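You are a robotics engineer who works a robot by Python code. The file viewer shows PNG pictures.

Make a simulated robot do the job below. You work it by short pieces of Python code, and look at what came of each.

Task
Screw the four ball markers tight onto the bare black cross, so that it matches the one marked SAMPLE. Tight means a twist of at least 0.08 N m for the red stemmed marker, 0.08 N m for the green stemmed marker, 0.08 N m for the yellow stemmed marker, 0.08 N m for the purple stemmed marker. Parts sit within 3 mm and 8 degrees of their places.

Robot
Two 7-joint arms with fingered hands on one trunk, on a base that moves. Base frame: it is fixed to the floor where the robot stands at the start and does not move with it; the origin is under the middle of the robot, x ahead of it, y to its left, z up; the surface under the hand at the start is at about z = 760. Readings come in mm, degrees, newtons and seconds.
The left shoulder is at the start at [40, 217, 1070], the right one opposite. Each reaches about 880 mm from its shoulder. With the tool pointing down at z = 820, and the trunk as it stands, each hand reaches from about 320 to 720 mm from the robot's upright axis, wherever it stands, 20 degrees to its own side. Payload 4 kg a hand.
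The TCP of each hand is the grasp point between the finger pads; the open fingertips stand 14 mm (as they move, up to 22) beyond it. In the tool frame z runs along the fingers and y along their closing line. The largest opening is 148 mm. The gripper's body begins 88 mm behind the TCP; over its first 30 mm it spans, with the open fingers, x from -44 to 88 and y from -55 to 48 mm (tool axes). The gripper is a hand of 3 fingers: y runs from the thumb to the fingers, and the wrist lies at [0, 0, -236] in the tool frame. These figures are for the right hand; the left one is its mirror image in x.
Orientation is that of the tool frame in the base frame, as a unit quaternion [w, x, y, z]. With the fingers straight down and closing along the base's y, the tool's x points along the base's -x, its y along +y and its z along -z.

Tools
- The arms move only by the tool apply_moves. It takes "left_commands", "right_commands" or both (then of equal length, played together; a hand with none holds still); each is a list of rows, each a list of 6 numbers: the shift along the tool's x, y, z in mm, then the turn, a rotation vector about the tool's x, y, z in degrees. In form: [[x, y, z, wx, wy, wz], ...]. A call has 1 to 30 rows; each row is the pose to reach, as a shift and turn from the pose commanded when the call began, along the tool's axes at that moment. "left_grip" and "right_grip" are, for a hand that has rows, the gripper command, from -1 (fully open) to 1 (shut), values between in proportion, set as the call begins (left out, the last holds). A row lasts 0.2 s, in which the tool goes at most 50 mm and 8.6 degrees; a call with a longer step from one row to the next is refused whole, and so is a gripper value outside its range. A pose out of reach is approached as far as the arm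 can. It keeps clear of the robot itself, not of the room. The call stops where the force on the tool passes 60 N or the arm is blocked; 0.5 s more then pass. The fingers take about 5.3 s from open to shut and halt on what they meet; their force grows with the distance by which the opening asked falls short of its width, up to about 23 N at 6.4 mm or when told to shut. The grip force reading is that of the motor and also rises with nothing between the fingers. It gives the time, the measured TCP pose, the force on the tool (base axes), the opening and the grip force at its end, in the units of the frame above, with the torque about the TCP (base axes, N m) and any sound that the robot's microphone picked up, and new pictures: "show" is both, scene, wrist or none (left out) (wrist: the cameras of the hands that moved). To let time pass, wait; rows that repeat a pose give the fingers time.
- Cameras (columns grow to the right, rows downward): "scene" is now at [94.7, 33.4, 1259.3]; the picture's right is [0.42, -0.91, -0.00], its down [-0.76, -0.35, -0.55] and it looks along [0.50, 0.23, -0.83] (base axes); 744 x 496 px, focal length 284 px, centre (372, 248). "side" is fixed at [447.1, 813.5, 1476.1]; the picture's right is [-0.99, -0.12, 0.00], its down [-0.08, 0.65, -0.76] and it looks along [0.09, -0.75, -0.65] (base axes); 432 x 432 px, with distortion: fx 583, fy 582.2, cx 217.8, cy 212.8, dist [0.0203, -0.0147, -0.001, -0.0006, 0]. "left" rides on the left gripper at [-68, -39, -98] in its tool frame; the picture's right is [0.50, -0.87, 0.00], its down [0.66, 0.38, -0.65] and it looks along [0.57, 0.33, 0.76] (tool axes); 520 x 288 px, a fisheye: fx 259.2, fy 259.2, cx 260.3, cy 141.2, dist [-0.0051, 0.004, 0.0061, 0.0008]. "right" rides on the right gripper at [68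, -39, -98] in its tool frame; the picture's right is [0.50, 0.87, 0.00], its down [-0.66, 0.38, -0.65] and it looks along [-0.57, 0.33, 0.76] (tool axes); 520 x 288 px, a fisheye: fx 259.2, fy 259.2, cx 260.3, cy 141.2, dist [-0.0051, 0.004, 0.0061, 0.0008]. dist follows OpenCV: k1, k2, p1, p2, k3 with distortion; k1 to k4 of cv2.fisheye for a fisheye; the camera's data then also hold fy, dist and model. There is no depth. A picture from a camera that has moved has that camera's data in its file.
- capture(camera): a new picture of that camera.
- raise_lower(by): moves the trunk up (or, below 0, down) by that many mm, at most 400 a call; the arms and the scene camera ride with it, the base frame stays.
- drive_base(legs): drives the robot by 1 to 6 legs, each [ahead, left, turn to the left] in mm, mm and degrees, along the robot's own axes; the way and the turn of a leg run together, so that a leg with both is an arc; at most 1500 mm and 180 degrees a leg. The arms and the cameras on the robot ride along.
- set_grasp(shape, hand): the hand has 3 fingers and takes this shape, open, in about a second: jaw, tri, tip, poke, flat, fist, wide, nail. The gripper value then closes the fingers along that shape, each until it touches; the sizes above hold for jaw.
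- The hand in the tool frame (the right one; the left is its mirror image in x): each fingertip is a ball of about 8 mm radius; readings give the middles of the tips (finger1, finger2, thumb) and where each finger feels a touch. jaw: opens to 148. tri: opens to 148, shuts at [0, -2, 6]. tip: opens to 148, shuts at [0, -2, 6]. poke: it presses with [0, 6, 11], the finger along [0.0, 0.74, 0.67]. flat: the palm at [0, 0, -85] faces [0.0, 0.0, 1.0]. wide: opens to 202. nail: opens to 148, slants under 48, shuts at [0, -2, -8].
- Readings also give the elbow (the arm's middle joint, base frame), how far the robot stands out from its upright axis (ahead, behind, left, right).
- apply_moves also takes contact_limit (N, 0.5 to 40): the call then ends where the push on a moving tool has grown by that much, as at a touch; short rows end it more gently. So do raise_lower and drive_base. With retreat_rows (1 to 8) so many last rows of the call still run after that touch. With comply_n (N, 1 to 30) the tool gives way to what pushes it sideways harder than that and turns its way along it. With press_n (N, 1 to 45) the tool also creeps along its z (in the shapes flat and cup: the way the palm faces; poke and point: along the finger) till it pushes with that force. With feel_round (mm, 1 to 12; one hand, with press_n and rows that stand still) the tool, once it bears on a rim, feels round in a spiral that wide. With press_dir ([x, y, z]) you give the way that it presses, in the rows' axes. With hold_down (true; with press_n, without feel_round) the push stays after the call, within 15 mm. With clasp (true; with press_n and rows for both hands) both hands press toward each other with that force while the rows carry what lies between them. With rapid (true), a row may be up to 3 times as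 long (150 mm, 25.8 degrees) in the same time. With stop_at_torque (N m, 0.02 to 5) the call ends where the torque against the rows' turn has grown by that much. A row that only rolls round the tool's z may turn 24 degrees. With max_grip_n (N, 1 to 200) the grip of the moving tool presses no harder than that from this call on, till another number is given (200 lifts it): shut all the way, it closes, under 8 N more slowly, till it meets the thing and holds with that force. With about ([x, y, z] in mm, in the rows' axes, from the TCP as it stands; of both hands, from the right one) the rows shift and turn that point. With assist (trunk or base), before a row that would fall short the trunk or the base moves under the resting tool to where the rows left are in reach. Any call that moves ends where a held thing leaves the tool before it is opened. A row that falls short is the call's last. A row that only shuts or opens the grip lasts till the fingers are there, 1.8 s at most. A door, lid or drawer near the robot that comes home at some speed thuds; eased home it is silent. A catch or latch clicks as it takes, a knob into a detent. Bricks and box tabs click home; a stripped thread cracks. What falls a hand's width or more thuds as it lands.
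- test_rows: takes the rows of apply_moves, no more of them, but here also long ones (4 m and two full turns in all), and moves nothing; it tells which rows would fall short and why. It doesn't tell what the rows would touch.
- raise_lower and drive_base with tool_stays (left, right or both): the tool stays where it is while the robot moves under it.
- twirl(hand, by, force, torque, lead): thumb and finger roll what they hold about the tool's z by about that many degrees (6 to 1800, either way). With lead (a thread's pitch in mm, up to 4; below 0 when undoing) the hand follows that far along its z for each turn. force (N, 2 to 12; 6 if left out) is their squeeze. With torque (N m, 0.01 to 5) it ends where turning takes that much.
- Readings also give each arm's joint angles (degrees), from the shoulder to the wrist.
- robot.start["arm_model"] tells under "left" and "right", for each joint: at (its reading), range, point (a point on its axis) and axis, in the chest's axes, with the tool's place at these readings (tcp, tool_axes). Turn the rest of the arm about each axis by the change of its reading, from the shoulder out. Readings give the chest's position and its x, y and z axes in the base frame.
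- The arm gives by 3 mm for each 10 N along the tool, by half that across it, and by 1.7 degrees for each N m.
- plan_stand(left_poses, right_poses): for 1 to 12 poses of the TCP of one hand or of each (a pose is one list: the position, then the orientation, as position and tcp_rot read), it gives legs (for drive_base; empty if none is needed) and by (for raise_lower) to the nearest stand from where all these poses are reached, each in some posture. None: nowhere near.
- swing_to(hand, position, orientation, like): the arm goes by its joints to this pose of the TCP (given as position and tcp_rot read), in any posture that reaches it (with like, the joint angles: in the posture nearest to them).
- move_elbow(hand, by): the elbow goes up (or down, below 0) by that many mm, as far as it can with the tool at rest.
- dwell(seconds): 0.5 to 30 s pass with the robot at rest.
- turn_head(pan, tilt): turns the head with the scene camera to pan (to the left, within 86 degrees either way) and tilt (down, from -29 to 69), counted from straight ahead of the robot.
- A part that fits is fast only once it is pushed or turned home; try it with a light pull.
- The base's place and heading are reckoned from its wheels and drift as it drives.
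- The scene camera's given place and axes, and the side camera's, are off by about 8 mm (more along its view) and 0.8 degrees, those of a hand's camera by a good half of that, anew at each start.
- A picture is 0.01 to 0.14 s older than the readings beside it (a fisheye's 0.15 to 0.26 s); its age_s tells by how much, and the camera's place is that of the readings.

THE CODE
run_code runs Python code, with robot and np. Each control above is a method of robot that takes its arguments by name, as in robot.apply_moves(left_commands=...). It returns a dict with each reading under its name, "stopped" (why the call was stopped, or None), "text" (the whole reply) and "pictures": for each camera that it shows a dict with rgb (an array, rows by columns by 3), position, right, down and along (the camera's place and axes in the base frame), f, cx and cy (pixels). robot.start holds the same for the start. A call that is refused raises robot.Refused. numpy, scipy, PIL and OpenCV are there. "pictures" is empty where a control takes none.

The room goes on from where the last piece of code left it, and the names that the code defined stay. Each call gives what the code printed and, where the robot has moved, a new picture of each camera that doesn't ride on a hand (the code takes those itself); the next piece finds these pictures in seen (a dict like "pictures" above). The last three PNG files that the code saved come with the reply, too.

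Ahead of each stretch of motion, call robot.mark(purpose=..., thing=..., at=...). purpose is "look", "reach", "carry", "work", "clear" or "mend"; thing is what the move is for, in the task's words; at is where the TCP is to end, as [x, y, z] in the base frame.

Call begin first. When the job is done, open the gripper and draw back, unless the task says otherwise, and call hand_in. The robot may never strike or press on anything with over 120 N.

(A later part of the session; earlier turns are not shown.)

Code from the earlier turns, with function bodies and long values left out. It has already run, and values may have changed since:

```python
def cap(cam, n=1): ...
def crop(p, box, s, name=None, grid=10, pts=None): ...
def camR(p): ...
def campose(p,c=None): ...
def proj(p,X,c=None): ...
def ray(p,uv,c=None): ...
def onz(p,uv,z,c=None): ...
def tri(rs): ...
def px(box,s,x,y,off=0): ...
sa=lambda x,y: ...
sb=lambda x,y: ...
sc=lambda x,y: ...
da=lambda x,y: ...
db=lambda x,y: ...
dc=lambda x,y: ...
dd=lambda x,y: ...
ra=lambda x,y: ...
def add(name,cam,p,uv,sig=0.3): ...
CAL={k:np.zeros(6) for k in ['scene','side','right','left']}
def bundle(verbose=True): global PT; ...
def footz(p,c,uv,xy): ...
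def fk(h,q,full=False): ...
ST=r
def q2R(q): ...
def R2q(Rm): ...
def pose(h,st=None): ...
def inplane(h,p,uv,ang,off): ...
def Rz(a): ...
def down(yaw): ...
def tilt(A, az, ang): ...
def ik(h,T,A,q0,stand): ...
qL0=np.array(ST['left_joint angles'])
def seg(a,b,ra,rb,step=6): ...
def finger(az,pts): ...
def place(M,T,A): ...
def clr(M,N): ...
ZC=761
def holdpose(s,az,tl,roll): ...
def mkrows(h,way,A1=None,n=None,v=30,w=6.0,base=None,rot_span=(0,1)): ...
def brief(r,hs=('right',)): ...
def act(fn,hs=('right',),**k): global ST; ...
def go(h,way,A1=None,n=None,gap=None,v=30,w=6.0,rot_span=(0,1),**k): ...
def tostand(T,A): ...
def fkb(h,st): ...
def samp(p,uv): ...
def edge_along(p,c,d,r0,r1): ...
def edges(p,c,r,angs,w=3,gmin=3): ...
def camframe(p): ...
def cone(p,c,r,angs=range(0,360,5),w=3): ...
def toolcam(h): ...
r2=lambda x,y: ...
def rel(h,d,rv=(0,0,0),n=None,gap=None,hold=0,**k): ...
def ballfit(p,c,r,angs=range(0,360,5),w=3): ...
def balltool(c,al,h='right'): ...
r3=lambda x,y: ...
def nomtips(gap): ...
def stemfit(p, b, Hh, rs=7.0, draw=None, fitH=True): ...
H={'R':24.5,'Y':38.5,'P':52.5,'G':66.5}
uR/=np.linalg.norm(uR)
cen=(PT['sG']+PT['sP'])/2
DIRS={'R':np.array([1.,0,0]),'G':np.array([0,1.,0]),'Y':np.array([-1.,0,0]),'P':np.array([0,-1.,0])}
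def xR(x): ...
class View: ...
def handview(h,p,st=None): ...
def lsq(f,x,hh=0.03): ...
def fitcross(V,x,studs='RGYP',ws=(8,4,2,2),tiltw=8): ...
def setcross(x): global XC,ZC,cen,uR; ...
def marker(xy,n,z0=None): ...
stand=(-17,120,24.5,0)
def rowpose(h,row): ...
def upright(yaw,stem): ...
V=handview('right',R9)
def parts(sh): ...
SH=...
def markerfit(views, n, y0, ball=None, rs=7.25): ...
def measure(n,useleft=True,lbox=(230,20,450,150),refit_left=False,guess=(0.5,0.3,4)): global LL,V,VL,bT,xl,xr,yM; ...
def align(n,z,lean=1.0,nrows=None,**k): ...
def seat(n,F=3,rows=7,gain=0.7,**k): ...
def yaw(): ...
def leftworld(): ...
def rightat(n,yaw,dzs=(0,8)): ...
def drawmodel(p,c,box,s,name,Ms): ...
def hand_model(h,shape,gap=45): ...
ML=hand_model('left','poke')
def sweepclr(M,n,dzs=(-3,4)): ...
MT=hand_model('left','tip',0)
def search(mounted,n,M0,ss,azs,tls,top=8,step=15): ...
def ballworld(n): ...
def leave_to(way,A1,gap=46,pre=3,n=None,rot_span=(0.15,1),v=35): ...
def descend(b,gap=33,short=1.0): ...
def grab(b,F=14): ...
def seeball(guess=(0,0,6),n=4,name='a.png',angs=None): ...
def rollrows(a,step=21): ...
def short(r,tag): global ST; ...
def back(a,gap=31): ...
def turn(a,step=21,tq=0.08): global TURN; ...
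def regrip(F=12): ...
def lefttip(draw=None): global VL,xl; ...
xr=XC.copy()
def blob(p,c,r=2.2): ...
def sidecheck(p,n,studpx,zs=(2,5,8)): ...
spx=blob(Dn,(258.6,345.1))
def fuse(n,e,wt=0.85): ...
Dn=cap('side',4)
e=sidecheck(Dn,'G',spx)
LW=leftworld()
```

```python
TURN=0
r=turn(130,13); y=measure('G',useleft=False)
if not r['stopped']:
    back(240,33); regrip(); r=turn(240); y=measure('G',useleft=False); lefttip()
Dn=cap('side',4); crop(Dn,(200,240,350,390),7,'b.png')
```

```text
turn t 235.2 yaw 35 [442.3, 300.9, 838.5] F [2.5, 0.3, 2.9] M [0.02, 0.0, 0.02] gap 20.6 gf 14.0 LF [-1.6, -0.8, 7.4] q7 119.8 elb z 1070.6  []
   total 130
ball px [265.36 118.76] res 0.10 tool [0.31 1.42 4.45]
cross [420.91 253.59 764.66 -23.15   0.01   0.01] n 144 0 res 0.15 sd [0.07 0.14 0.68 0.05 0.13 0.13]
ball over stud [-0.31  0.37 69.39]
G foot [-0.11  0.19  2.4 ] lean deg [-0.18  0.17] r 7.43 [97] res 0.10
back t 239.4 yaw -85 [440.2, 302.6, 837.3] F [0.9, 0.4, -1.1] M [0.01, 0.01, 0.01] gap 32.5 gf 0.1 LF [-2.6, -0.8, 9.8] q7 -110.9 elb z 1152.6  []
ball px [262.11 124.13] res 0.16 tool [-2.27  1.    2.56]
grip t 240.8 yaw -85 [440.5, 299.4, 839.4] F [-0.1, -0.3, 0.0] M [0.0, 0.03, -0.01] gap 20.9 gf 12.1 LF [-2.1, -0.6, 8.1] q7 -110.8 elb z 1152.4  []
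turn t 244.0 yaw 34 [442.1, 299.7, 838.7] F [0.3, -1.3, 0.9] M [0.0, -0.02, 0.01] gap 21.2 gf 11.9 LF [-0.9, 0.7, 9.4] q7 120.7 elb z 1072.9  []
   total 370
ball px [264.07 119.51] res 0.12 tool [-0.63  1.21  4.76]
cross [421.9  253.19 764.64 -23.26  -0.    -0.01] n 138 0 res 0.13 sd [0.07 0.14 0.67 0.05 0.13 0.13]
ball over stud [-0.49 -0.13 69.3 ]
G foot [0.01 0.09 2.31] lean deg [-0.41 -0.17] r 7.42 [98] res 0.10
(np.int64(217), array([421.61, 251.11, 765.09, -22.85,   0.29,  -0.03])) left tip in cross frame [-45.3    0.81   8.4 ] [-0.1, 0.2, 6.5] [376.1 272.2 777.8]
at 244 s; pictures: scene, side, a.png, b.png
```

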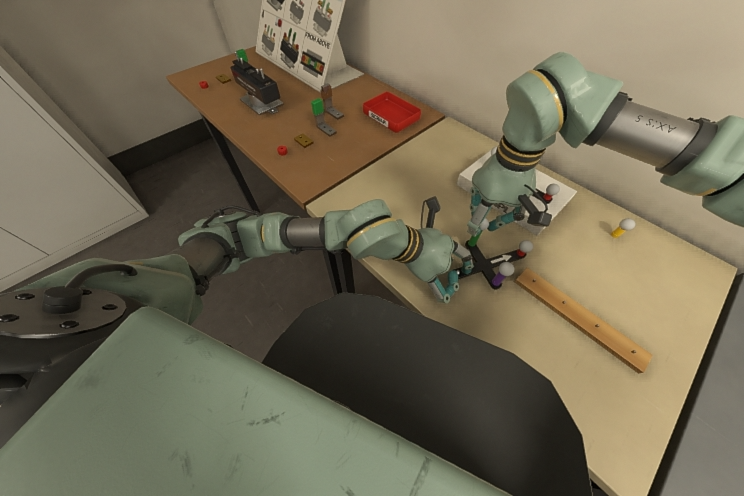

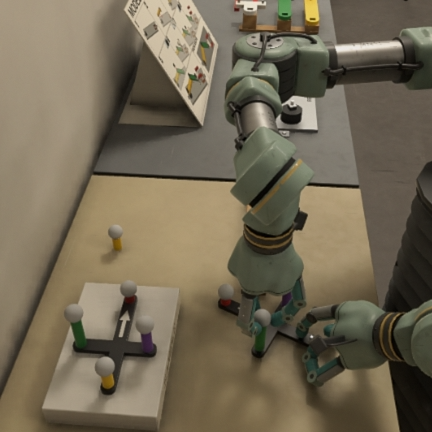

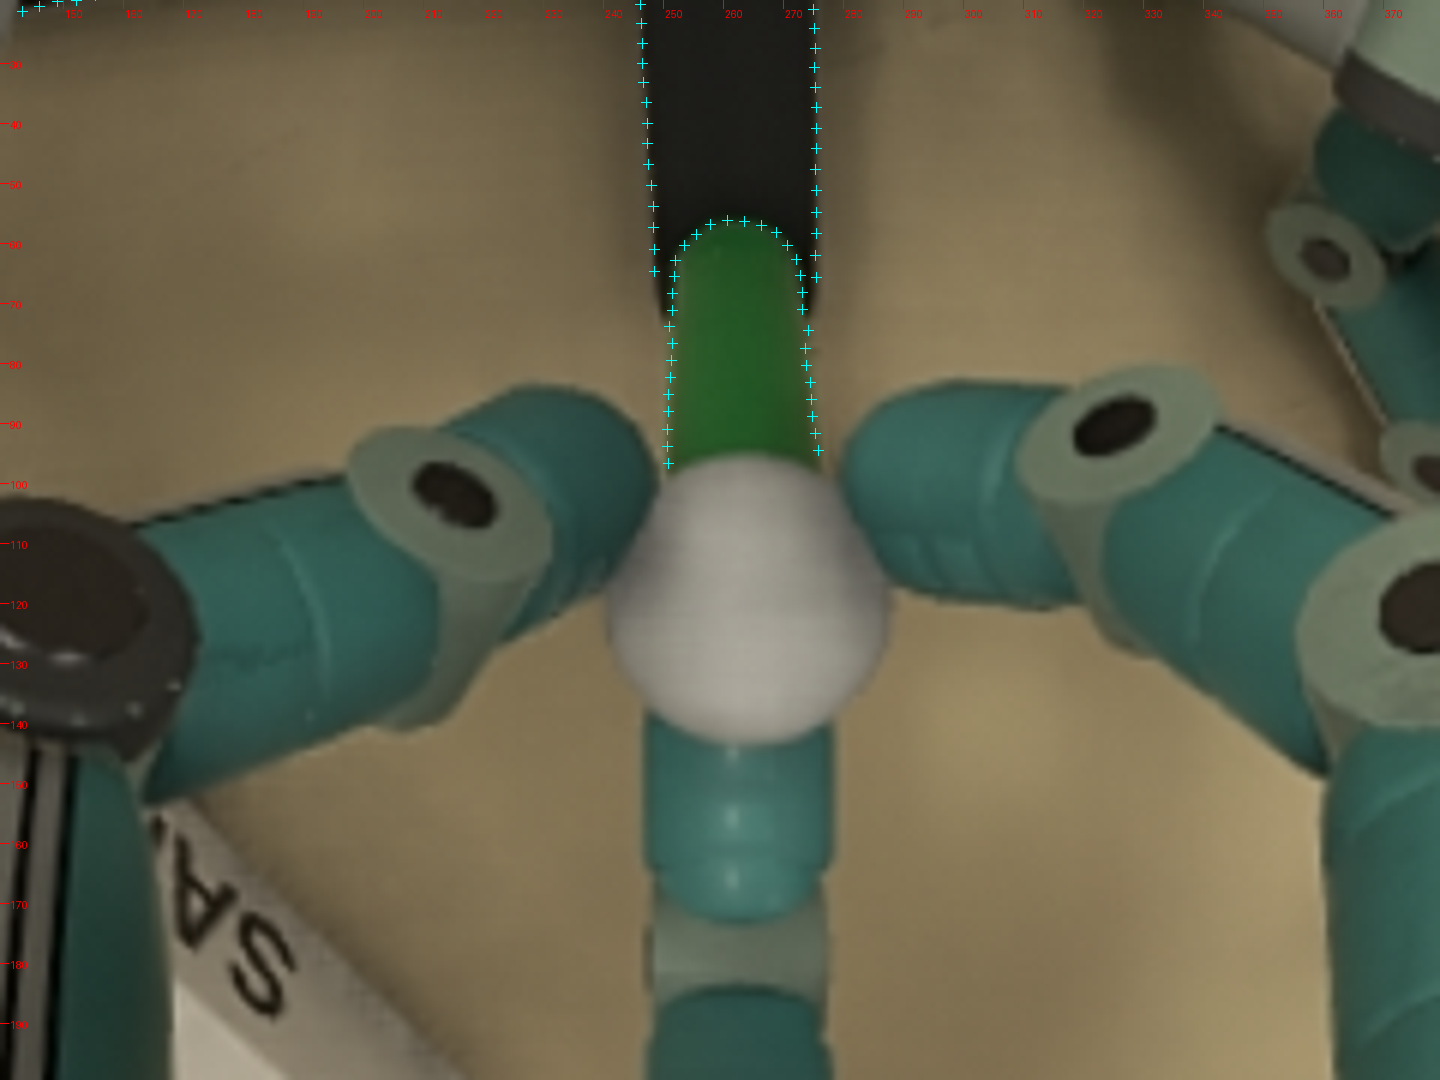

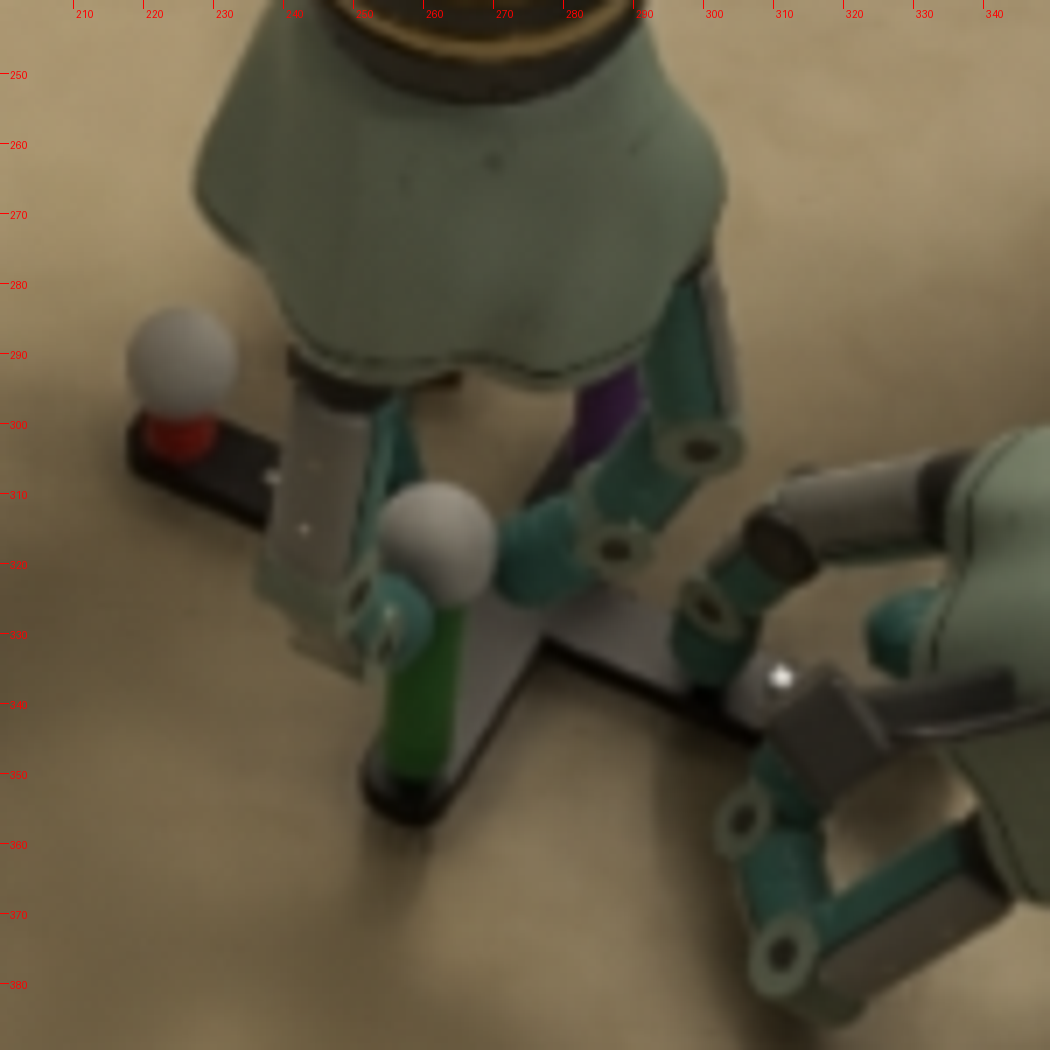

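```python
for i in range(4):
    back(240,33); regrip(); r=turn(240) if i<3 else turn(240,10,0.06)
    y=measure('G',useleft=False)
    if r['stopped']: break
lefttip(); Dn=cap('side',4); crop(Dn,(200,240,350,390),7,'b.png')
```

```text
back t 248.1 yaw -85 [440.8, 301.1, 841.1] F [0.3, -1.1, 0.2] M [0.0, -0.01, -0.01] gap 31.1 gf 0.1 LF [-0.3, 0.2, 9.4] q7 -111.3 elb z 1149.0  []
ball px [263.79 117.99] res 0.19 tool [-1.27  1.46  7.02]
grip t 250.1 yaw -85 [442.1, 300.5, 838.6] F [-1.5, 0.0, -0.5] M [0.03, 0.0, -0.01] gap 20.7 gf 11.1 LF [-0.6, -0.2, 9.5] q7 -111.2 elb z 1148.5  []
turn t 253.4 yaw 35 [441.5, 300.0, 839.8] F [2.4, 0.9, -0.5] M [-0.01, -0.06, 0.03] gap 20.5 gf 11.8 LF [1.0, -1.3, 10.9] q7 120.3 elb z 1070.3  []
   total 610
ball px [264.35 119.36] res 0.10 tool [-0.53  1.33  4.86]
cross [421.46 253.43 766.16 -22.95   0.    -0.  ] n 133 0 res 0.13 sd [0.07 0.13 0.65 0.05 0.13 0.13]
ball over stud [-0.53 -0.17 68.77]
G foot [-0.02  0.09  1.79] lean deg [-0.4 -0.2] r 7.41 [97] res 0.10
back t 257.3 yaw -85 [440.4, 299.7, 839.5] F [-0.2, -1.1, 0.2] M [0.0, -0.04, 0.0] gap 33.0 gf 0.1 LF [-0.9, -0.9, 8.7] q7 -111.2 elb z 1151.8  []
ball px [263.01 117.65] res 0.20 tool [-1.23  0.96  6.93]
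grip t 259.1 yaw -85 [442.2, 299.0, 840.2] F [-0.7, 0.0, -0.1] M [-0.01, -0.01, -0.03] gap 19.9 gf 8.6 LF [0.3, 0.4, 8.0] q7 -111.1 elb z 1153.0  []
turn t 262.3 yaw 35 [442.7, 299.3, 838.6] F [0.7, 0.5, -0.2] M [-0.03, -0.04, 0.03] gap 19.7 gf 8.2 LF [0.2, -0.5, 9.3] q7 121.1 elb z 1076.7  []
   total 851
ball px [263.89 118.43] res 0.11 tool [-0.66  1.14  5.7 ]
cross [421.12 253.31 764.81 -24.94  -0.     0.01] n 133 0 res 0.21 sd [0.07 0.15 0.72 0.06 0.13 0.13]
ball over stud [-0.5  -0.08 68.1 ]
G foot [0.02 0.17 1.12] lean deg [-0.44 -0.19] r 7.40 [97] res 0.12
back t 266.4 yaw -85 [442.4, 299.1, 839.4] F [0.1, 0.2, -0.7] M [0.02, -0.02, -0.02] gap 31.8 gf 0.1 LF [0.5, 0.2, 8.3] q7 -111.0 elb z 1156.6  []
ball px [263.47 119.14] res 0.20 tool [-1.89  1.63  6.85]
grip t 267.9 yaw -85 [441.9, 298.3, 837.8] F [-0.6, -0.4, 0.6] M [0.0, 0.03, 0.01] gap 19.5 gf 8.5 LF [0.0, -0.5, 8.7] q7 -110.6 elb z 1152.1  []
turn t 271.1 yaw 35 [441.8, 298.1, 838.1] F [1.2, -0.4, 0.9] M [-0.04, -0.02, 0.02] gap 18.7 gf 8.2 LF [-1.2, 0.9, 10.0] q7 121.0 elb z 1073.4  []
   total 1091
ball px [264.85 121.47] res 0.11 tool [-1.51  2.21  4.77]
cross [420.45 253.28 765.79 -24.8   -0.     0.01] n 134 0 res 0.13 sd [0.07 0.14 0.69 0.05 0.13 0.13]
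ball over stud [-0.57  0.02 67.54]
G foot [-0.07 -0.07  0.56] lean deg [-0.43  0.1 ] r 7.36 [95] res 0.11
back t 275.2 yaw -85 [442.1, 298.5, 839.0] F [0.4, -0.3, 0.5] M [0.02, -0.02, -0.02] gap 30.7 gf 0.1 LF [-0.9, 0.1, 8.1] q7 -111.1 elb z 1152.6  []
ball px [263.63 116.56] res 0.21 tool [-1.    1.21  7.8 ]
grip t 276.2 yaw -86 [442.8, 298.4, 838.6] F [-0.7, 0.0, 0.2] M [-0.03, 0.03, 0.02] gap 16.9 gf 8.6 LF [0.2, 0.5, 7.6] q7 -110.9 elb z 1153.7  []
turn t 281.8 yaw 34 [443.3, 298.5, 836.1] F [2.2, 1.5, 0.7] M [-0.04, -0.04, 0.05] gap 17.8 gf 12.2 LF [-0.6, -0.3, 9.0] q7 121.4 elb z 1073.3  []
   total 1331
ball px [263.77 119.26] res 0.11 tool [-0.58  1.    4.77]
cross [421.24 252.4  764.03 -25.17  -0.     0.01] n 130 0 res 0.14 sd [0.07 0.14 0.68 0.06 0.13 0.13]
ball over stud [-0.24  0.08 67.3 ]
G foot [0.06 0.13 0.32] lean deg [-0.25 -0.02] r 7.43 [96] res 0.15
(np.int64(217), array([419.69, 249.43, 764.41, -24.8 ,   0.4 ,   0.1 ])) left tip in cross frame [-44.65   0.74   9.25] [-0.2, -0.4, 6.1] [375.3 271.5 777.4]
at 282 s; pictures: scene, side, a.png, b.png
```

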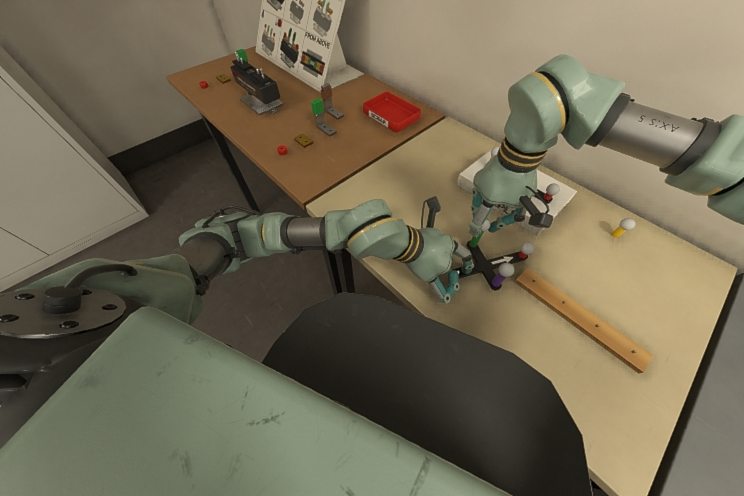

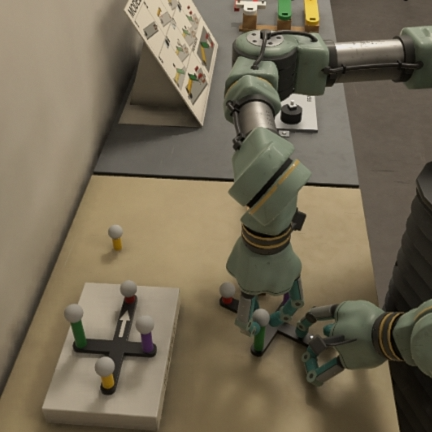

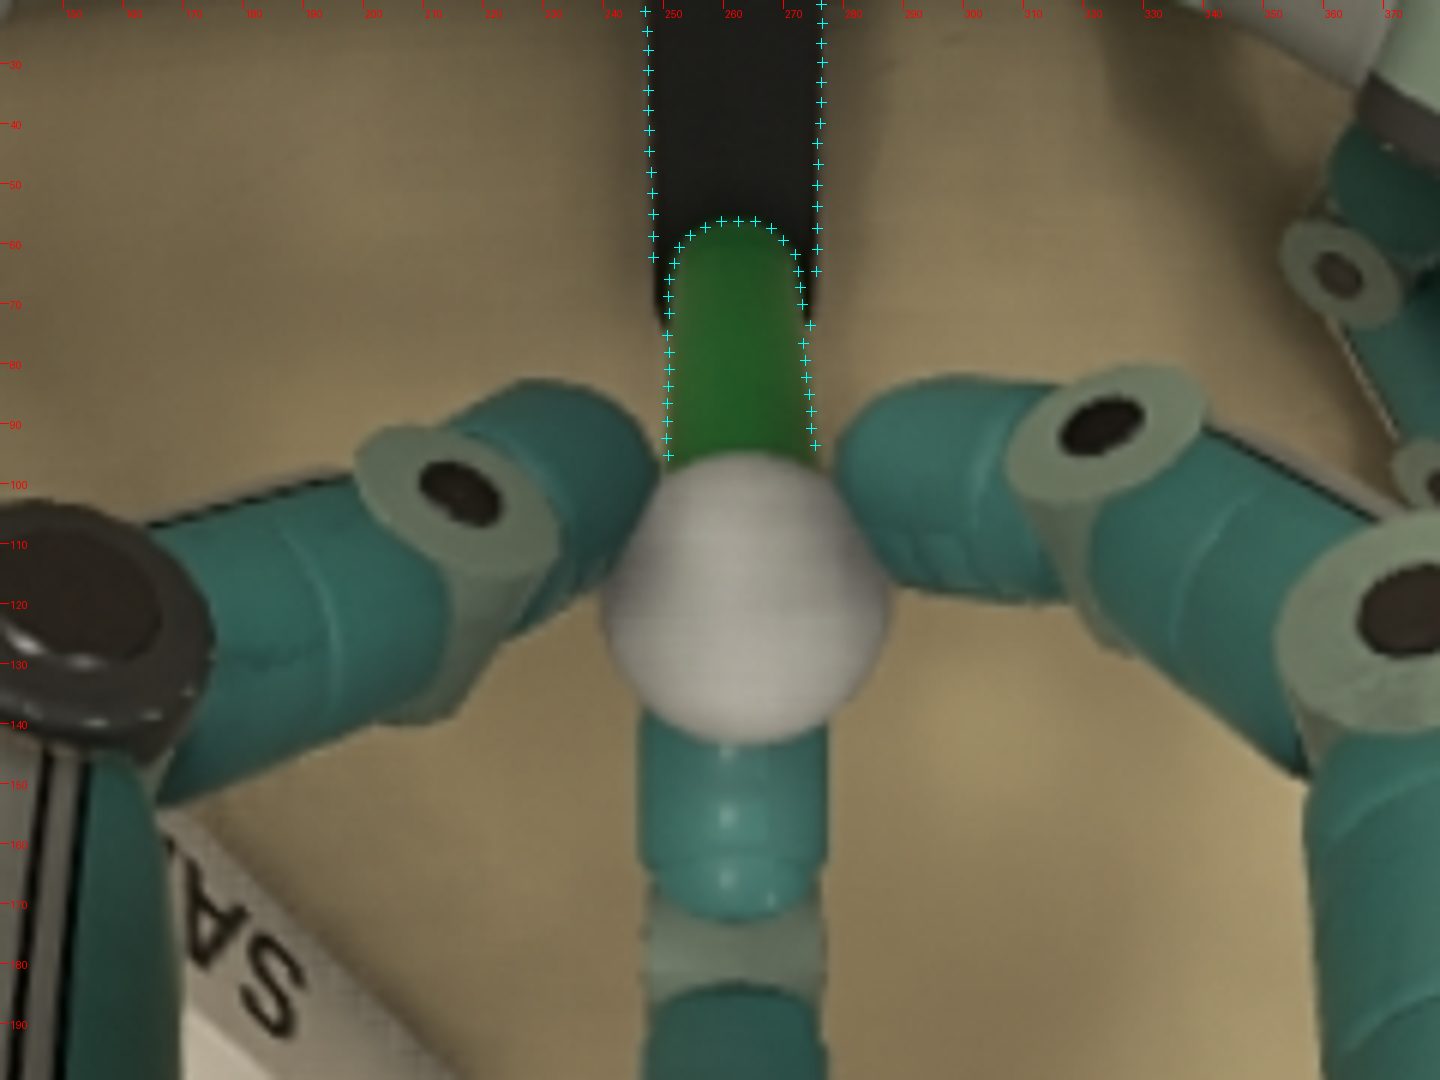

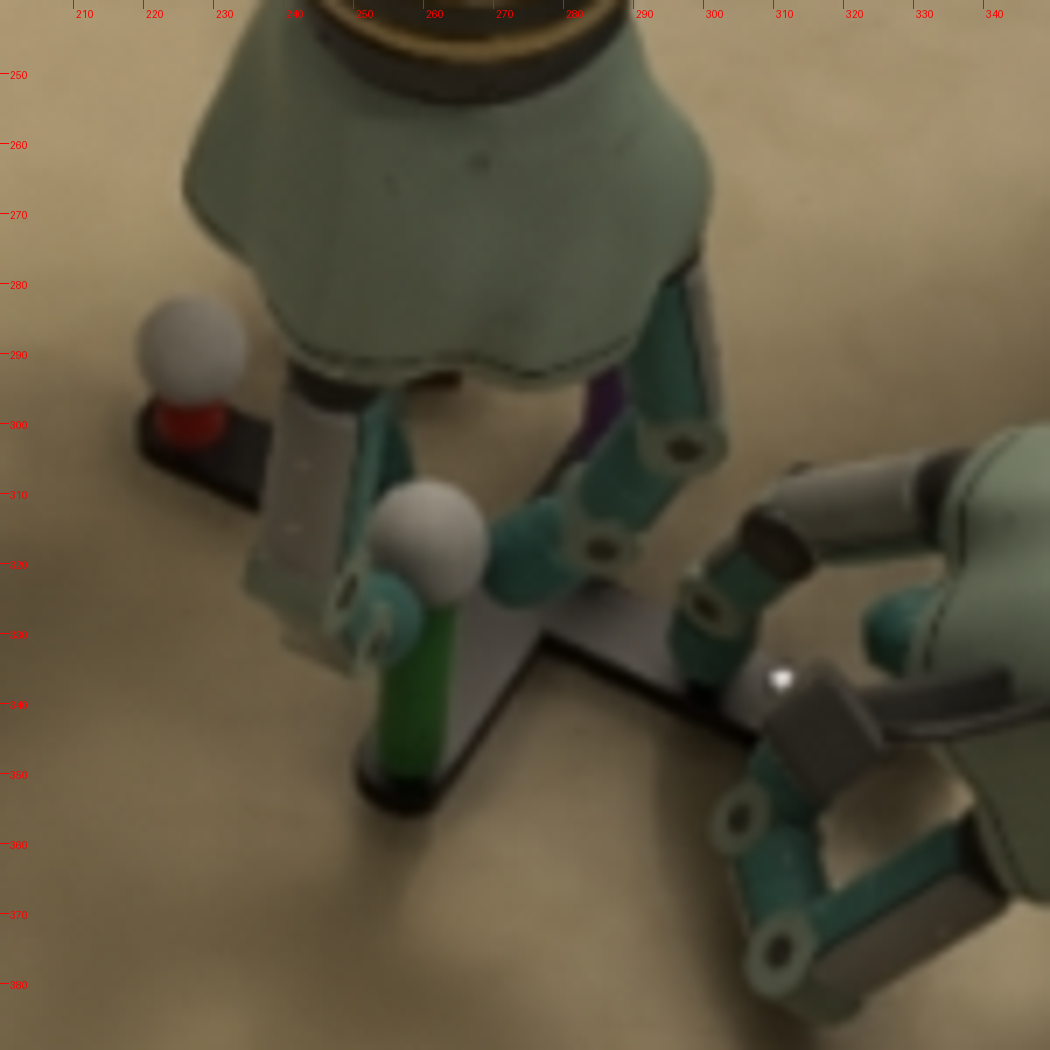

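```python
def tighten(a):
    r=turn(a,a/29+0.01,0.11)
    if r['stopped']:
        m=(r['right_ft_torque'][2]+short(robot.dwell(seconds=0.5),'dwell')['right_ft_torque'][2])/2
        if m<0.125:
            turn(8,1,round(float(np.clip(0.14-m,0.035,0.12)),3)); short(robot.dwell(seconds=0.5),'dwell')
back(150,33); regrip(14); tighten(135)
y=measure('G',useleft=False); lefttip(); Dn=cap('side',4); crop(Dn,(200,240,350,390),7,'b.png')
```

```text
back t 285.3 yaw -175 [442.4, 297.0, 835.9] F [0.3, 0.6, -0.2] M [0.01, -0.02, -0.02] gap 33.7 gf 0.0 LF [0.2, -0.4, 8.6] q7 -22.1 elb z 1132.3  []
ball px [262.28 118.86] res 0.11 tool [-1.06  0.41  5.28]
grip t 287.2 yaw -175 [442.3, 296.9, 835.8] F [0.9, -0.8, -0.2] M [0.02, -0.04, 0.01] gap 21.5 gf 14.0 LF [-1.3, 0.3, 8.8] q7 -21.9 elb z 1132.3  []
turn t 293.2 yaw 75 [442.7, 296.9, 835.6] F [-0.2, -0.3, 0.8] M [-0.06, -0.02, 0.13] gap 21.3 gf 14.2 LF [0.5, 1.0, 8.8] q7 82.9 elb z 1094.8 stopped in row 25 (right hand): the torque grew by the amount asked; the commanded pose is now the measured one []
   total 1440
dwell t 293.7 yaw 75 [442.6, 296.9, 835.7] F [0.4, -0.5, 0.1] M [-0.05, -0.01, 0.12] gap 21.2 gf 14.2 LF [0.4, 0.0, 9.5] q7 82.9 elb z 1094.8  []
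ball px [261.98 117.7 ] res 0.11 tool [-0.52 -0.09  5.31]
cross [420.09 250.47 763.07 -26.29  -0.02   0.02] n 116 0 res 0.11 sd [0.11 0.06 0.31 0.11 0.13 0.13]
ball over stud [-0.41  0.02 67.34]
G foot [ 0.04 -0.05  0.35] lean deg [-0.5  0. ] r 7.24 [96] res 0.13
(np.int64(232), array([419.72, 248.55, 764.1 , -25.96,   0.44,   0.15])) left tip in cross frame [-45.22   0.69   9.29] [-0.2, -0.4, 6.1] [375.2 271.6 777.2]
at 294 s; pictures: scene, side, a.png, b.png
```

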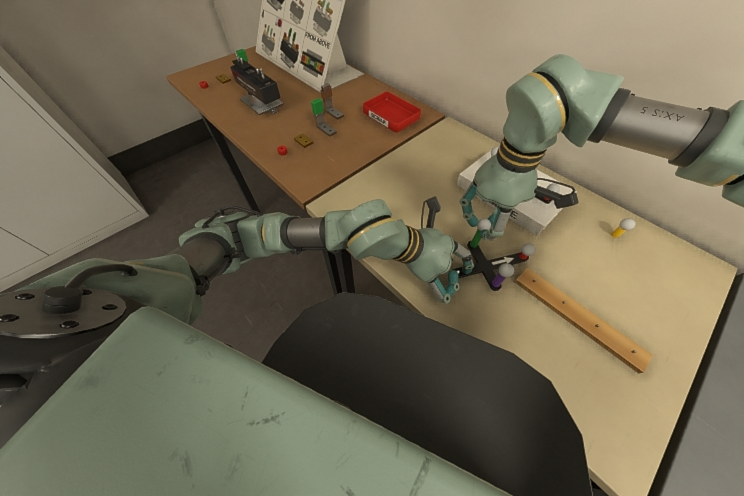

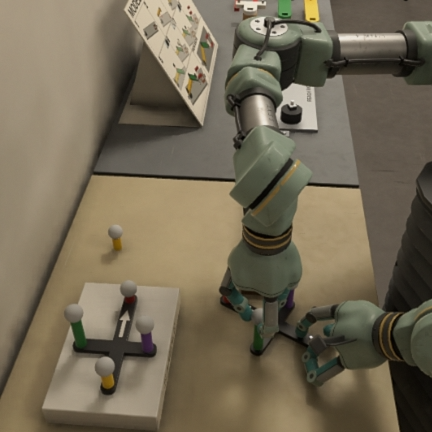

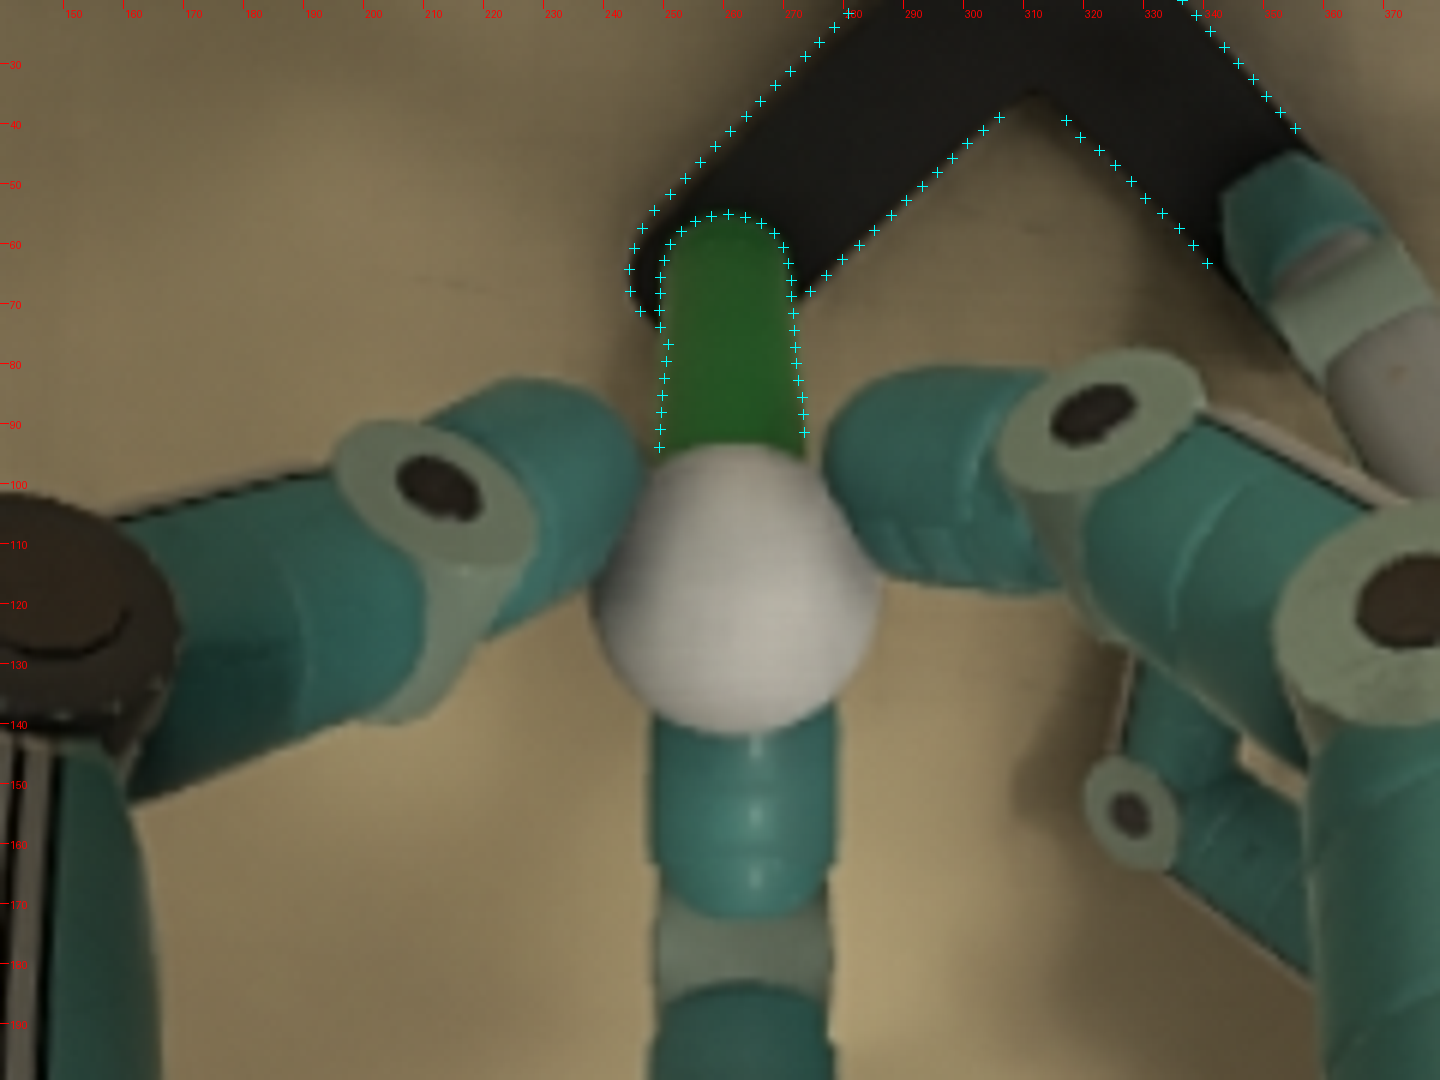

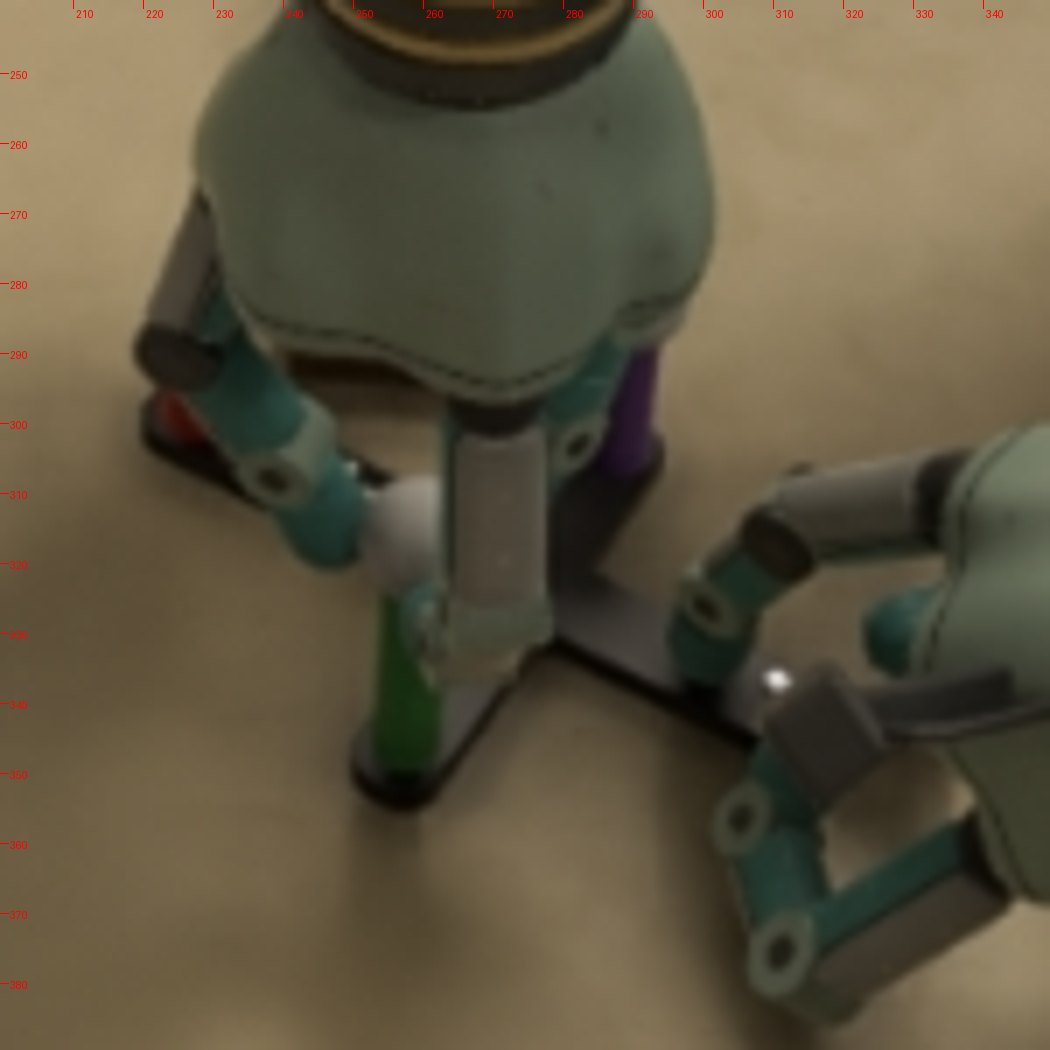

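```python
r=turn(2.5,1,0.04)
setcross(xr)
qR=np.array(ST['right_joint angles'])
def armcaps(pts): return np.vstack([seg(pts[3],pts[5],58,42,20),seg(pts[1],pts[3],55,58,30)])
RA=np.vstack([armcaps(ik('right',PT['sY']+[0,0,45],down(y),qR,stand)[3]) for y in (40,250)]+[seg(PT['sY']+[0,0,235],PT['sY']+[0,0,330],58,58,20)])
mk=np.vstack([marker(PT['s'+k],k) for k in 'PGR']+[marker(PT['S'+k],k,797) for k in 'PR'])
def hold2(M0,tips,s,az,tl,roll):
    A=tilt(down(az-90+roll),az,tl); P=np.array(tips)@A.T; w=np.exp(-(P[:,2]-P[:,2].min())/0.7); c=(P*w[:,None]).sum(0)/w.sum()
    return cen+uR*s+[0,0,8]-c,A
def score(M0,tips,x):
    T,A=hold2(M0,tips,*x); M=place(M0,T,A); fr=M0[:,2]<-8
    zc=(M[fr,2]-M[fr,3]).min()-ZC
    return np.array([sweepclr(M,'Y'),clr(M,mk),zc+8])
rng=np.random.default_rng(0)
for nm,M0,tips in (('poke',ML,[[0,0,6]]),('tip',MT,nomtips(0))):
    X=rng.uniform([20,-10,5,-180],[62,100,40,180],(5000,4)); sc=np.array([score(M0,tips,x).min() for x in X]); out=[]
    for x in X[np.argsort(-sc)[:40]]:
        s0=score(M0,tips,x).min()
        for i in range(40):
            x2=x+rng.normal(0,[1.5,1,1.5,3]); s2=score(M0,tips,x2).min()
            if s2>s0: x,s0=x2,s2
        T,A=hold2(M0,tips,*x); q,e,m,pts=ik('left',T,A,qL0,stand)
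        if e<1 and m>5: out.append((s0,np.round(x),np.round(score(M0,tips,x)),round(m),round(clr(armcaps(pts),RA)),np.round(q),np.round(pts[3])))
    print(nm)
    for o in sorted(out,key=lambda o:-o[0])[:12]: print('  ',*o[1:])
```

```text
turn t 295.0 yaw 73 [442.6, 296.7, 835.6] F [1.1, -1.6, 0.1] M [-0.02, -0.04, 0.15] gap 21.7 gf 14.4 LF [0.1, 0.4, 8.6] q7 84.9 elb z 1094.4  []
   total 1442
poke
tip
   [  46.   23.   29. -172.] [12. 12. 12.] 6 -60 [  84.  -17.  -98.   29. -112.  128.    8.] [ 297.  350. 1026.]
   [46. 29. 29. 61.] [12. 12. 12.] 8 -45 [  83.  -15.  -97.   33. -108.  124. -109.] [ 296.  367. 1025.]
   [48. 35. 29. 57.] [11. 11. 12.] 11 -31 [  83.  -12.  -96.   39. -106.  119. -103.] [ 293.  387. 1024.]
   [  46.    6.   22. -148.] [11. 11. 16.] 6 -69 [  85.  -17.  -99.   40. -116.  123.   27.] [ 298.  356. 1035.]
   [48.  5. 20. 93.] [11. 11. 16.] 8 -66 [  86.  -15.  -99.   44. -115.  120.  -88.] [ 297.  365. 1039.]
   [ 48.   0.  18. 100.] [11. 10. 17.] 9 -66 [  86.  -14.  -99.   48. -115.  118.  -83.] [ 297.  370. 1042.]
at 295 s; pictures: scene, side
```

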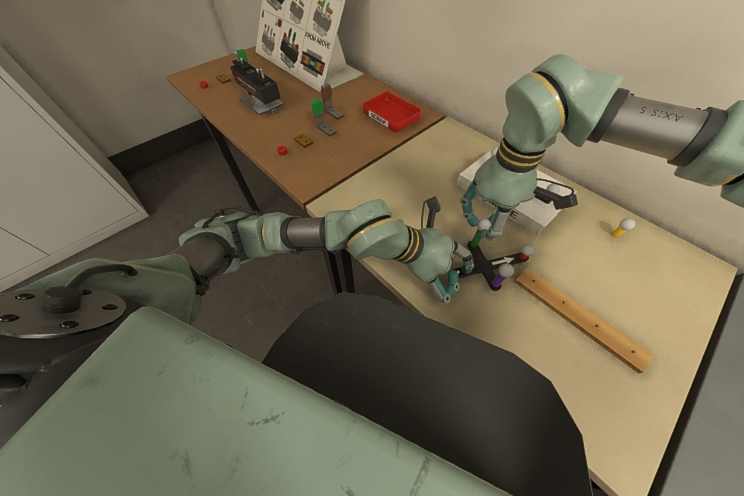

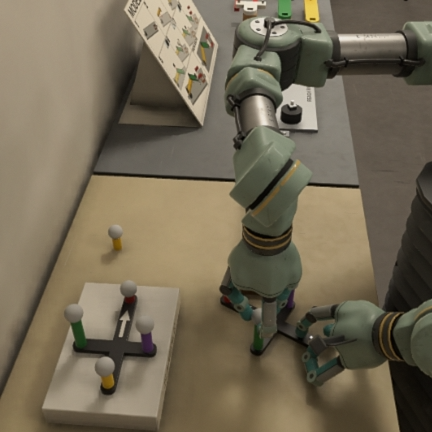

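```python
stand2=(-17,120,0,0)
RA=np.vstack([armcaps(ik('right',PT['sY']+[0,0,45],down(y),qR,stand2)[3]) for y in (40,250)]+[seg(PT['sY']+[0,0,235],PT['sY']+[0,0,330],58,58,20)])
print([np.round(ik('right',PT['sY']+[0,0,45],down(y),qR,stand2)[0]) for y in (40,150,250)])
for nm,M0,tips in (('poke',ML,[[0,0,6]]),('tip',MT,nomtips(0))):
    X=rng.uniform([20,-30,5,-180],[62,100,45,180],(5000,4)); sc=np.array([score(M0,tips,x).min() for x in X]); out=[]
    for x in X[np.argsort(-sc)[:50]]:
        s0=score(M0,tips,x).min()
        for i in range(30):
            x2=x+rng.normal(0,[1.5,1,1.5,3]); s2=score(M0,tips,x2).min()
            if s2>s0: x,s0=x2,s2
        T,A=hold2(M0,tips,*x)
        for q7 in (-84,90):
            q,e,m,pts=ik('left',T,A,np.r_[qL0[:6],q7],stand2)
            if e<1 and m>5: out.append((s0,np.round(x),np.round(score(M0,tips,x)),round(m),round(clr(armcaps(pts),RA)),np.round(q),np.round(pts[3]))); break
    print(nm)
    for o in sorted(out,key=lambda o:-o[0])[:14]: print('  ',*o[1:])
```

```text
[array([  92.,  -11.,  -96.,   89., -119.,  100.,  118.]), array([  93.,  -11.,  -98.,   89., -116.,   97.,    9.]), array([  86.,  -23.,  -74.,   33., -164.,  161.,  172.])]
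poke
   [ 21. -29.  41.   1.] [16. 16. 17.] 21 -41 [  88.    7. -111.   60. -119.  139.  151.] [ 392.  354. 1042.]
   [ 22. -26.  39.  -3.] [16. 16. 17.] 20 -33 [  87.    9. -109.   62. -117.  136.  152.] [ 391.  367. 1042.]
   [ 30.  -1.  30. -32.] [16. 15. 15.] 19 -2 [  80.   20.  -89.   71. -122.  131.  153.] [ 375.  433. 1008.]
   [ 33.   5.  28. -39.] [15. 16. 17.] 18 -2 [  78.   22.  -84.   75. -124.  129.  154.] [369. 448. 999.]
   [ 22. -21.  38.  -9.] [16. 16. 15.] 22 -26 [  87.   11. -108.   62. -115.  135.  150.] [ 390.  375. 1040.]
   [ 28. -16.  31. -16.] [15. 15. 18.] 17 -12 [  84.   16.  -96.   70. -122.  132.  155.] [ 383.  409. 1026.]
   [ 30.   3.  30. -36.] [15. 15. 15.] 19 0 [  79.   21.  -88.   72. -121.  130.  153.] [ 373.  439. 1005.]
   [ 31.   5.  29. -40.] [15. 15. 15.] 20 0 [  78.   22.  -85.   74. -122.  129.  152.] [ 370.  446. 1000.]
   [ 27.  -6.  33. -24.] [15. 15. 15.] 18 -4 [  83.   18.  -95.   68. -118.  131.  154.] [ 381.  418. 1021.]
   [ 29. -18.  31. -13.] [15. 15. 19.] 16 -13 [  84.   16.  -96.   71. -123.  133.  156.] [ 384.  408. 1025.]
   [ 37.  15.  25. -47.] [15. 15. 18.] 15 -3 [  74.   25.  -76.   80. -129.  129.  157.] [359. 463. 979.]
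   [ 32. -21.  27.  -7.] [15. 15. 23.] 10 -14 [  81.   17.  -90.   75. -132.  136.  162.] [ 380.  417. 1012.]
   [ 35.   9.  28. -44.] [17. 14. 16.] 20 1 [  77.   23.  -83.   74. -123.  129.  152.] [368. 450. 996.]
   [ 30. -20.  29. -10.] [14. 15. 21.] 13 -14 [  82.   17.  -93.   73. -127.  134.  159.] [ 382.  412. 1020.]
tip
   [  35.  -26.   37. -120.] [15. 15. 14.] 31 -34 [  89.    9. -110.   62. -115.  133.   37.] [ 392.  364. 1049.]
   [ 36. -17.  34.  -7.] [13. 15. 14.] 14 -19 [  84.   13.  -99.   65. -122.  136.  158.] [ 387.  389. 1028.]
   [ 39. -16.  31. 112.] [14. 13. 15.] 37 -26 [  89.   14. -107.   68. -108.  123.  -74.] [ 388.  396. 1054.]
   [  37.  -13.   34. -131.] [14. 14. 13.] 34 -17 [  86.   14. -101.   65. -114.  130.   40.] [ 387.  395. 1037.]
   [ 35. -17.  36. 115.] [15. 13. 13.] 33 -26 [  89.   10. -111.   61. -107.  129.  -80.] [ 391.  373. 1052.]
   [ 38.  -7.  33. -16.] [14. 13. 13.] 13 -7 [  82.   16.  -92.   67. -123.  135.  159.] [ 382.  408. 1015.]
   [  38.  -10.   33. -136.] [13. 13. 13.] 35 -15 [  86.   15. -101.   66. -113.  129.   40.] [ 386.  400. 1036.]
   [  40.   -5.   31. -139.] [13. 13. 13.] 36 -12 [  84.   17.  -96.   68. -115.  128.   43.] [ 383.  414. 1027.]
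   [ 35. -12.  36.  -9.] [14. 13. 13.] 14 -15 [  84.   13.  -98.   63. -120.  136.  158.] [ 387.  391. 1025.]
   [ 31. -18.  38.  -4.] [13. 14. 13.] 16 -27 [  86.   10. -105.   60. -118.  137.  156.] [ 390.  374. 1035.]
   [  39.   -5.   32. -139.] [13. 14. 13.] 39 -16 [  87.   16. -103.   68. -107.  123.   44.] [ 385.  410. 1043.]
   [ 35. -12.  35. -11.] [14. 14. 13.] 15 -15 [  84.   13.  -98.   63. -119.  136.  157.] [ 387.  392. 1026.]
   [ 41.  -6.  31. 101.] [13. 13. 14.] 39 -20 [  88.   16. -103.   69. -106.  121.  -75.] [ 385.  412. 1047.]
   [ 40.  -2.  32. -23.] [14. 13. 13.] 14 -5 [  81.   17.  -90.   67. -122.  134.  158.] [ 380.  416. 1010.]
at 295 s; pictures: none, as the robot has not moved
```

```python
for stand2 in [(-17,220,0,0),(-17,270,0,0),(-17,270,8,0),(-17,320,5,0)]:
    rs=[ik('right',PT['sY']+[0,0,45],down(y),np.r_[qR[:6],160-y],stand2) for y in (30,150,270)]
    RA=np.vstack([armcaps(x[3]) for x in rs]+[seg(PT['sY']+[0,0,235],PT['sY']+[0,0,330],58,58,20)])
    print(stand2,[np.round(x[0]) for x in rs])
    for x in [(35,9,28,-44),(37,15,25,-47),(39,22,26,-55),(42,28,24,-57)]:
        T,A=hold2(ML,[[0,0,6]],*x); q,e,m,pts=ik('left',T,A,np.r_[qL0[:6],120],stand2)
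        print('   ',x,np.round(score(ML,[[0,0,6]],x)),round(e),round(m),round(clr(armcaps(pts),RA)),np.round(q),np.round(pts[3]),np.round(pts[5]))
T,A=hold2(ML,[[0,0,6]],35,9,28,-44); M=place(ML,T,A)
print([(y,round(clr(M,rightat('Y',y)))) for y in range(-180,181,15)])
```

```text
(-17, 220, 0, 0) [array([  92.,    5.,  -97.,  107., -120.,   99.,  131.]), array([  96.,    4., -101.,  107., -116.,   94.,   13.]), array([  96.,    4., -101.,  107., -115.,   93., -106.])]
    (35, 9, 28, -44) [17. 15. 16.] 0 14 27 [  76.    9.  -81.   66. -125.  129.  158.] [383. 466. 987.] [564. 253. 984.]
    (37, 15, 25, -47) [15. 14. 18.] 0 10 28 [  73.   11.  -73.   71. -133.  131.  162.] [377. 477. 967.] [552. 260. 990.]
    (39, 22, 26, -55) [11. 12. 17.] 0 11 35 [  71.   12.  -71.   72. -133.  129.  161.] [374. 485. 960.] [553. 273. 988.]
    (42, 28, 24, -57) [13. 12. 19.] 0 7 33 [  68.   13.  -65.   76. -139.  131.  165.] [368. 489. 944.] [545. 278. 992.]
(-17, 270, 0, 0) [array([  93.,   13.,  -98.,  114., -121.,   99.,  131.]), array([  96.,   12., -102.,  114., -117.,   93.,   13.]), array([  97.,   12., -102.,  114., -116.,   93., -107.])]
    (35, 9, 28, -44) [17. 15. 16.] 0 14 28 [  77.    2.  -81.   59. -125.  128.  158.] [384. 467. 990.] [564. 253. 984.]
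    (37, 15, 25, -47) [15. 14. 18.] 0 9 30 [  73.    3.  -73.   65. -134.  130.  163.] [380. 480. 970.] [552. 260. 990.]
    (39, 22, 26, -55) [11. 12. 17.] 0 10 37 [  71.    5.  -70.   66. -134.  128.  162.] [378. 488. 961.] [553. 273. 988.]
    (42, 28, 24, -57) [13. 12. 19.] 0 6 36 [  68.    5.  -65.   70. -141.  130.  166.] [372. 493. 946.] [545. 278. 992.]
(-17, 270, 8, 0) [array([  91.,   22.,  -96.,  121., -124.,  102.,  135.]), array([  96.,   21., -102.,  121., -118.,   94.,   19.]), array([  96.,   21., -102.,  121., -118.,   94., -101.])]
    (35, 9, 28, -44) [17. 15. 16.] 0 11 2 [  82.  -12.  -92.   43. -115.  124.  150.] [ 355.  436. 1016.] [564. 253. 984.]
    (37, 15, 25, -47) [15. 14. 18.] 0 14 12 [  78.   -8.  -83.   52. -124.  123.  158.] [ 355.  458. 1000.] [552. 260. 990.]
    (39, 22, 26, -55) [11. 12. 17.] 0 15 21 [  77.   -7.  -80.   53. -124.  122.  157.] [354. 469. 992.] [553. 273. 988.]
    (42, 28, 24, -57) [13. 12. 19.] 0 9 22 [  74.   -5.  -73.   58. -133.  124.  163.] [351. 478. 975.] [545. 278. 992.]
(-17, 320, 5, 0) [array([  92.,   27.,  -97.,  124., -123.,  101.,  131.]), array([  96.,   26., -102.,  124., -119.,   95.,   14.]), array([  96.,   26., -103.,  124., -119.,   94., -106.])]
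    (35, 9, 28, -44) [17. 15. 16.] 0 6 3 [  81.  -17.  -91.   36. -115.  124.  150.] [ 356.  437. 1016.] [564. 253. 984.]
    (37, 15, 25, -47) [15. 14. 18.] 0 11 15 [  78.  -12.  -82.   46. -124.  122.  160.] [ 360.  463. 1001.] [552. 260. 990.]
    (39, 22, 26, -55) [11. 12. 17.] 0 12 25 [  77.  -10.  -79.   48. -124.  121.  160.] [361. 475. 993.] [553. 273. 988.]
    (42, 28, 24, -57) [13. 12. 19.] 0 7 27 [  73.   -9.  -72.   54. -134.  123.  165.] [358. 485. 975.] [545. 278. 992.]
[(-180, 23), (-165, 19), (-150, 21), (-135, 29), (-120, 38), (-105, 31), (-90, 25), (-75, 23), (-60, 23), (-45, 19), (-30, 21), (-15, 29), (0, 36), (15, 28), (30, 22), (45, 19), (60, 21), (75, 8), (90, -14), (105, -29), (120, -16), (135, 0), (150, -2), (165, 10), (180, 23)]
at 295 s; pictures: none, as the robot has not moved
```

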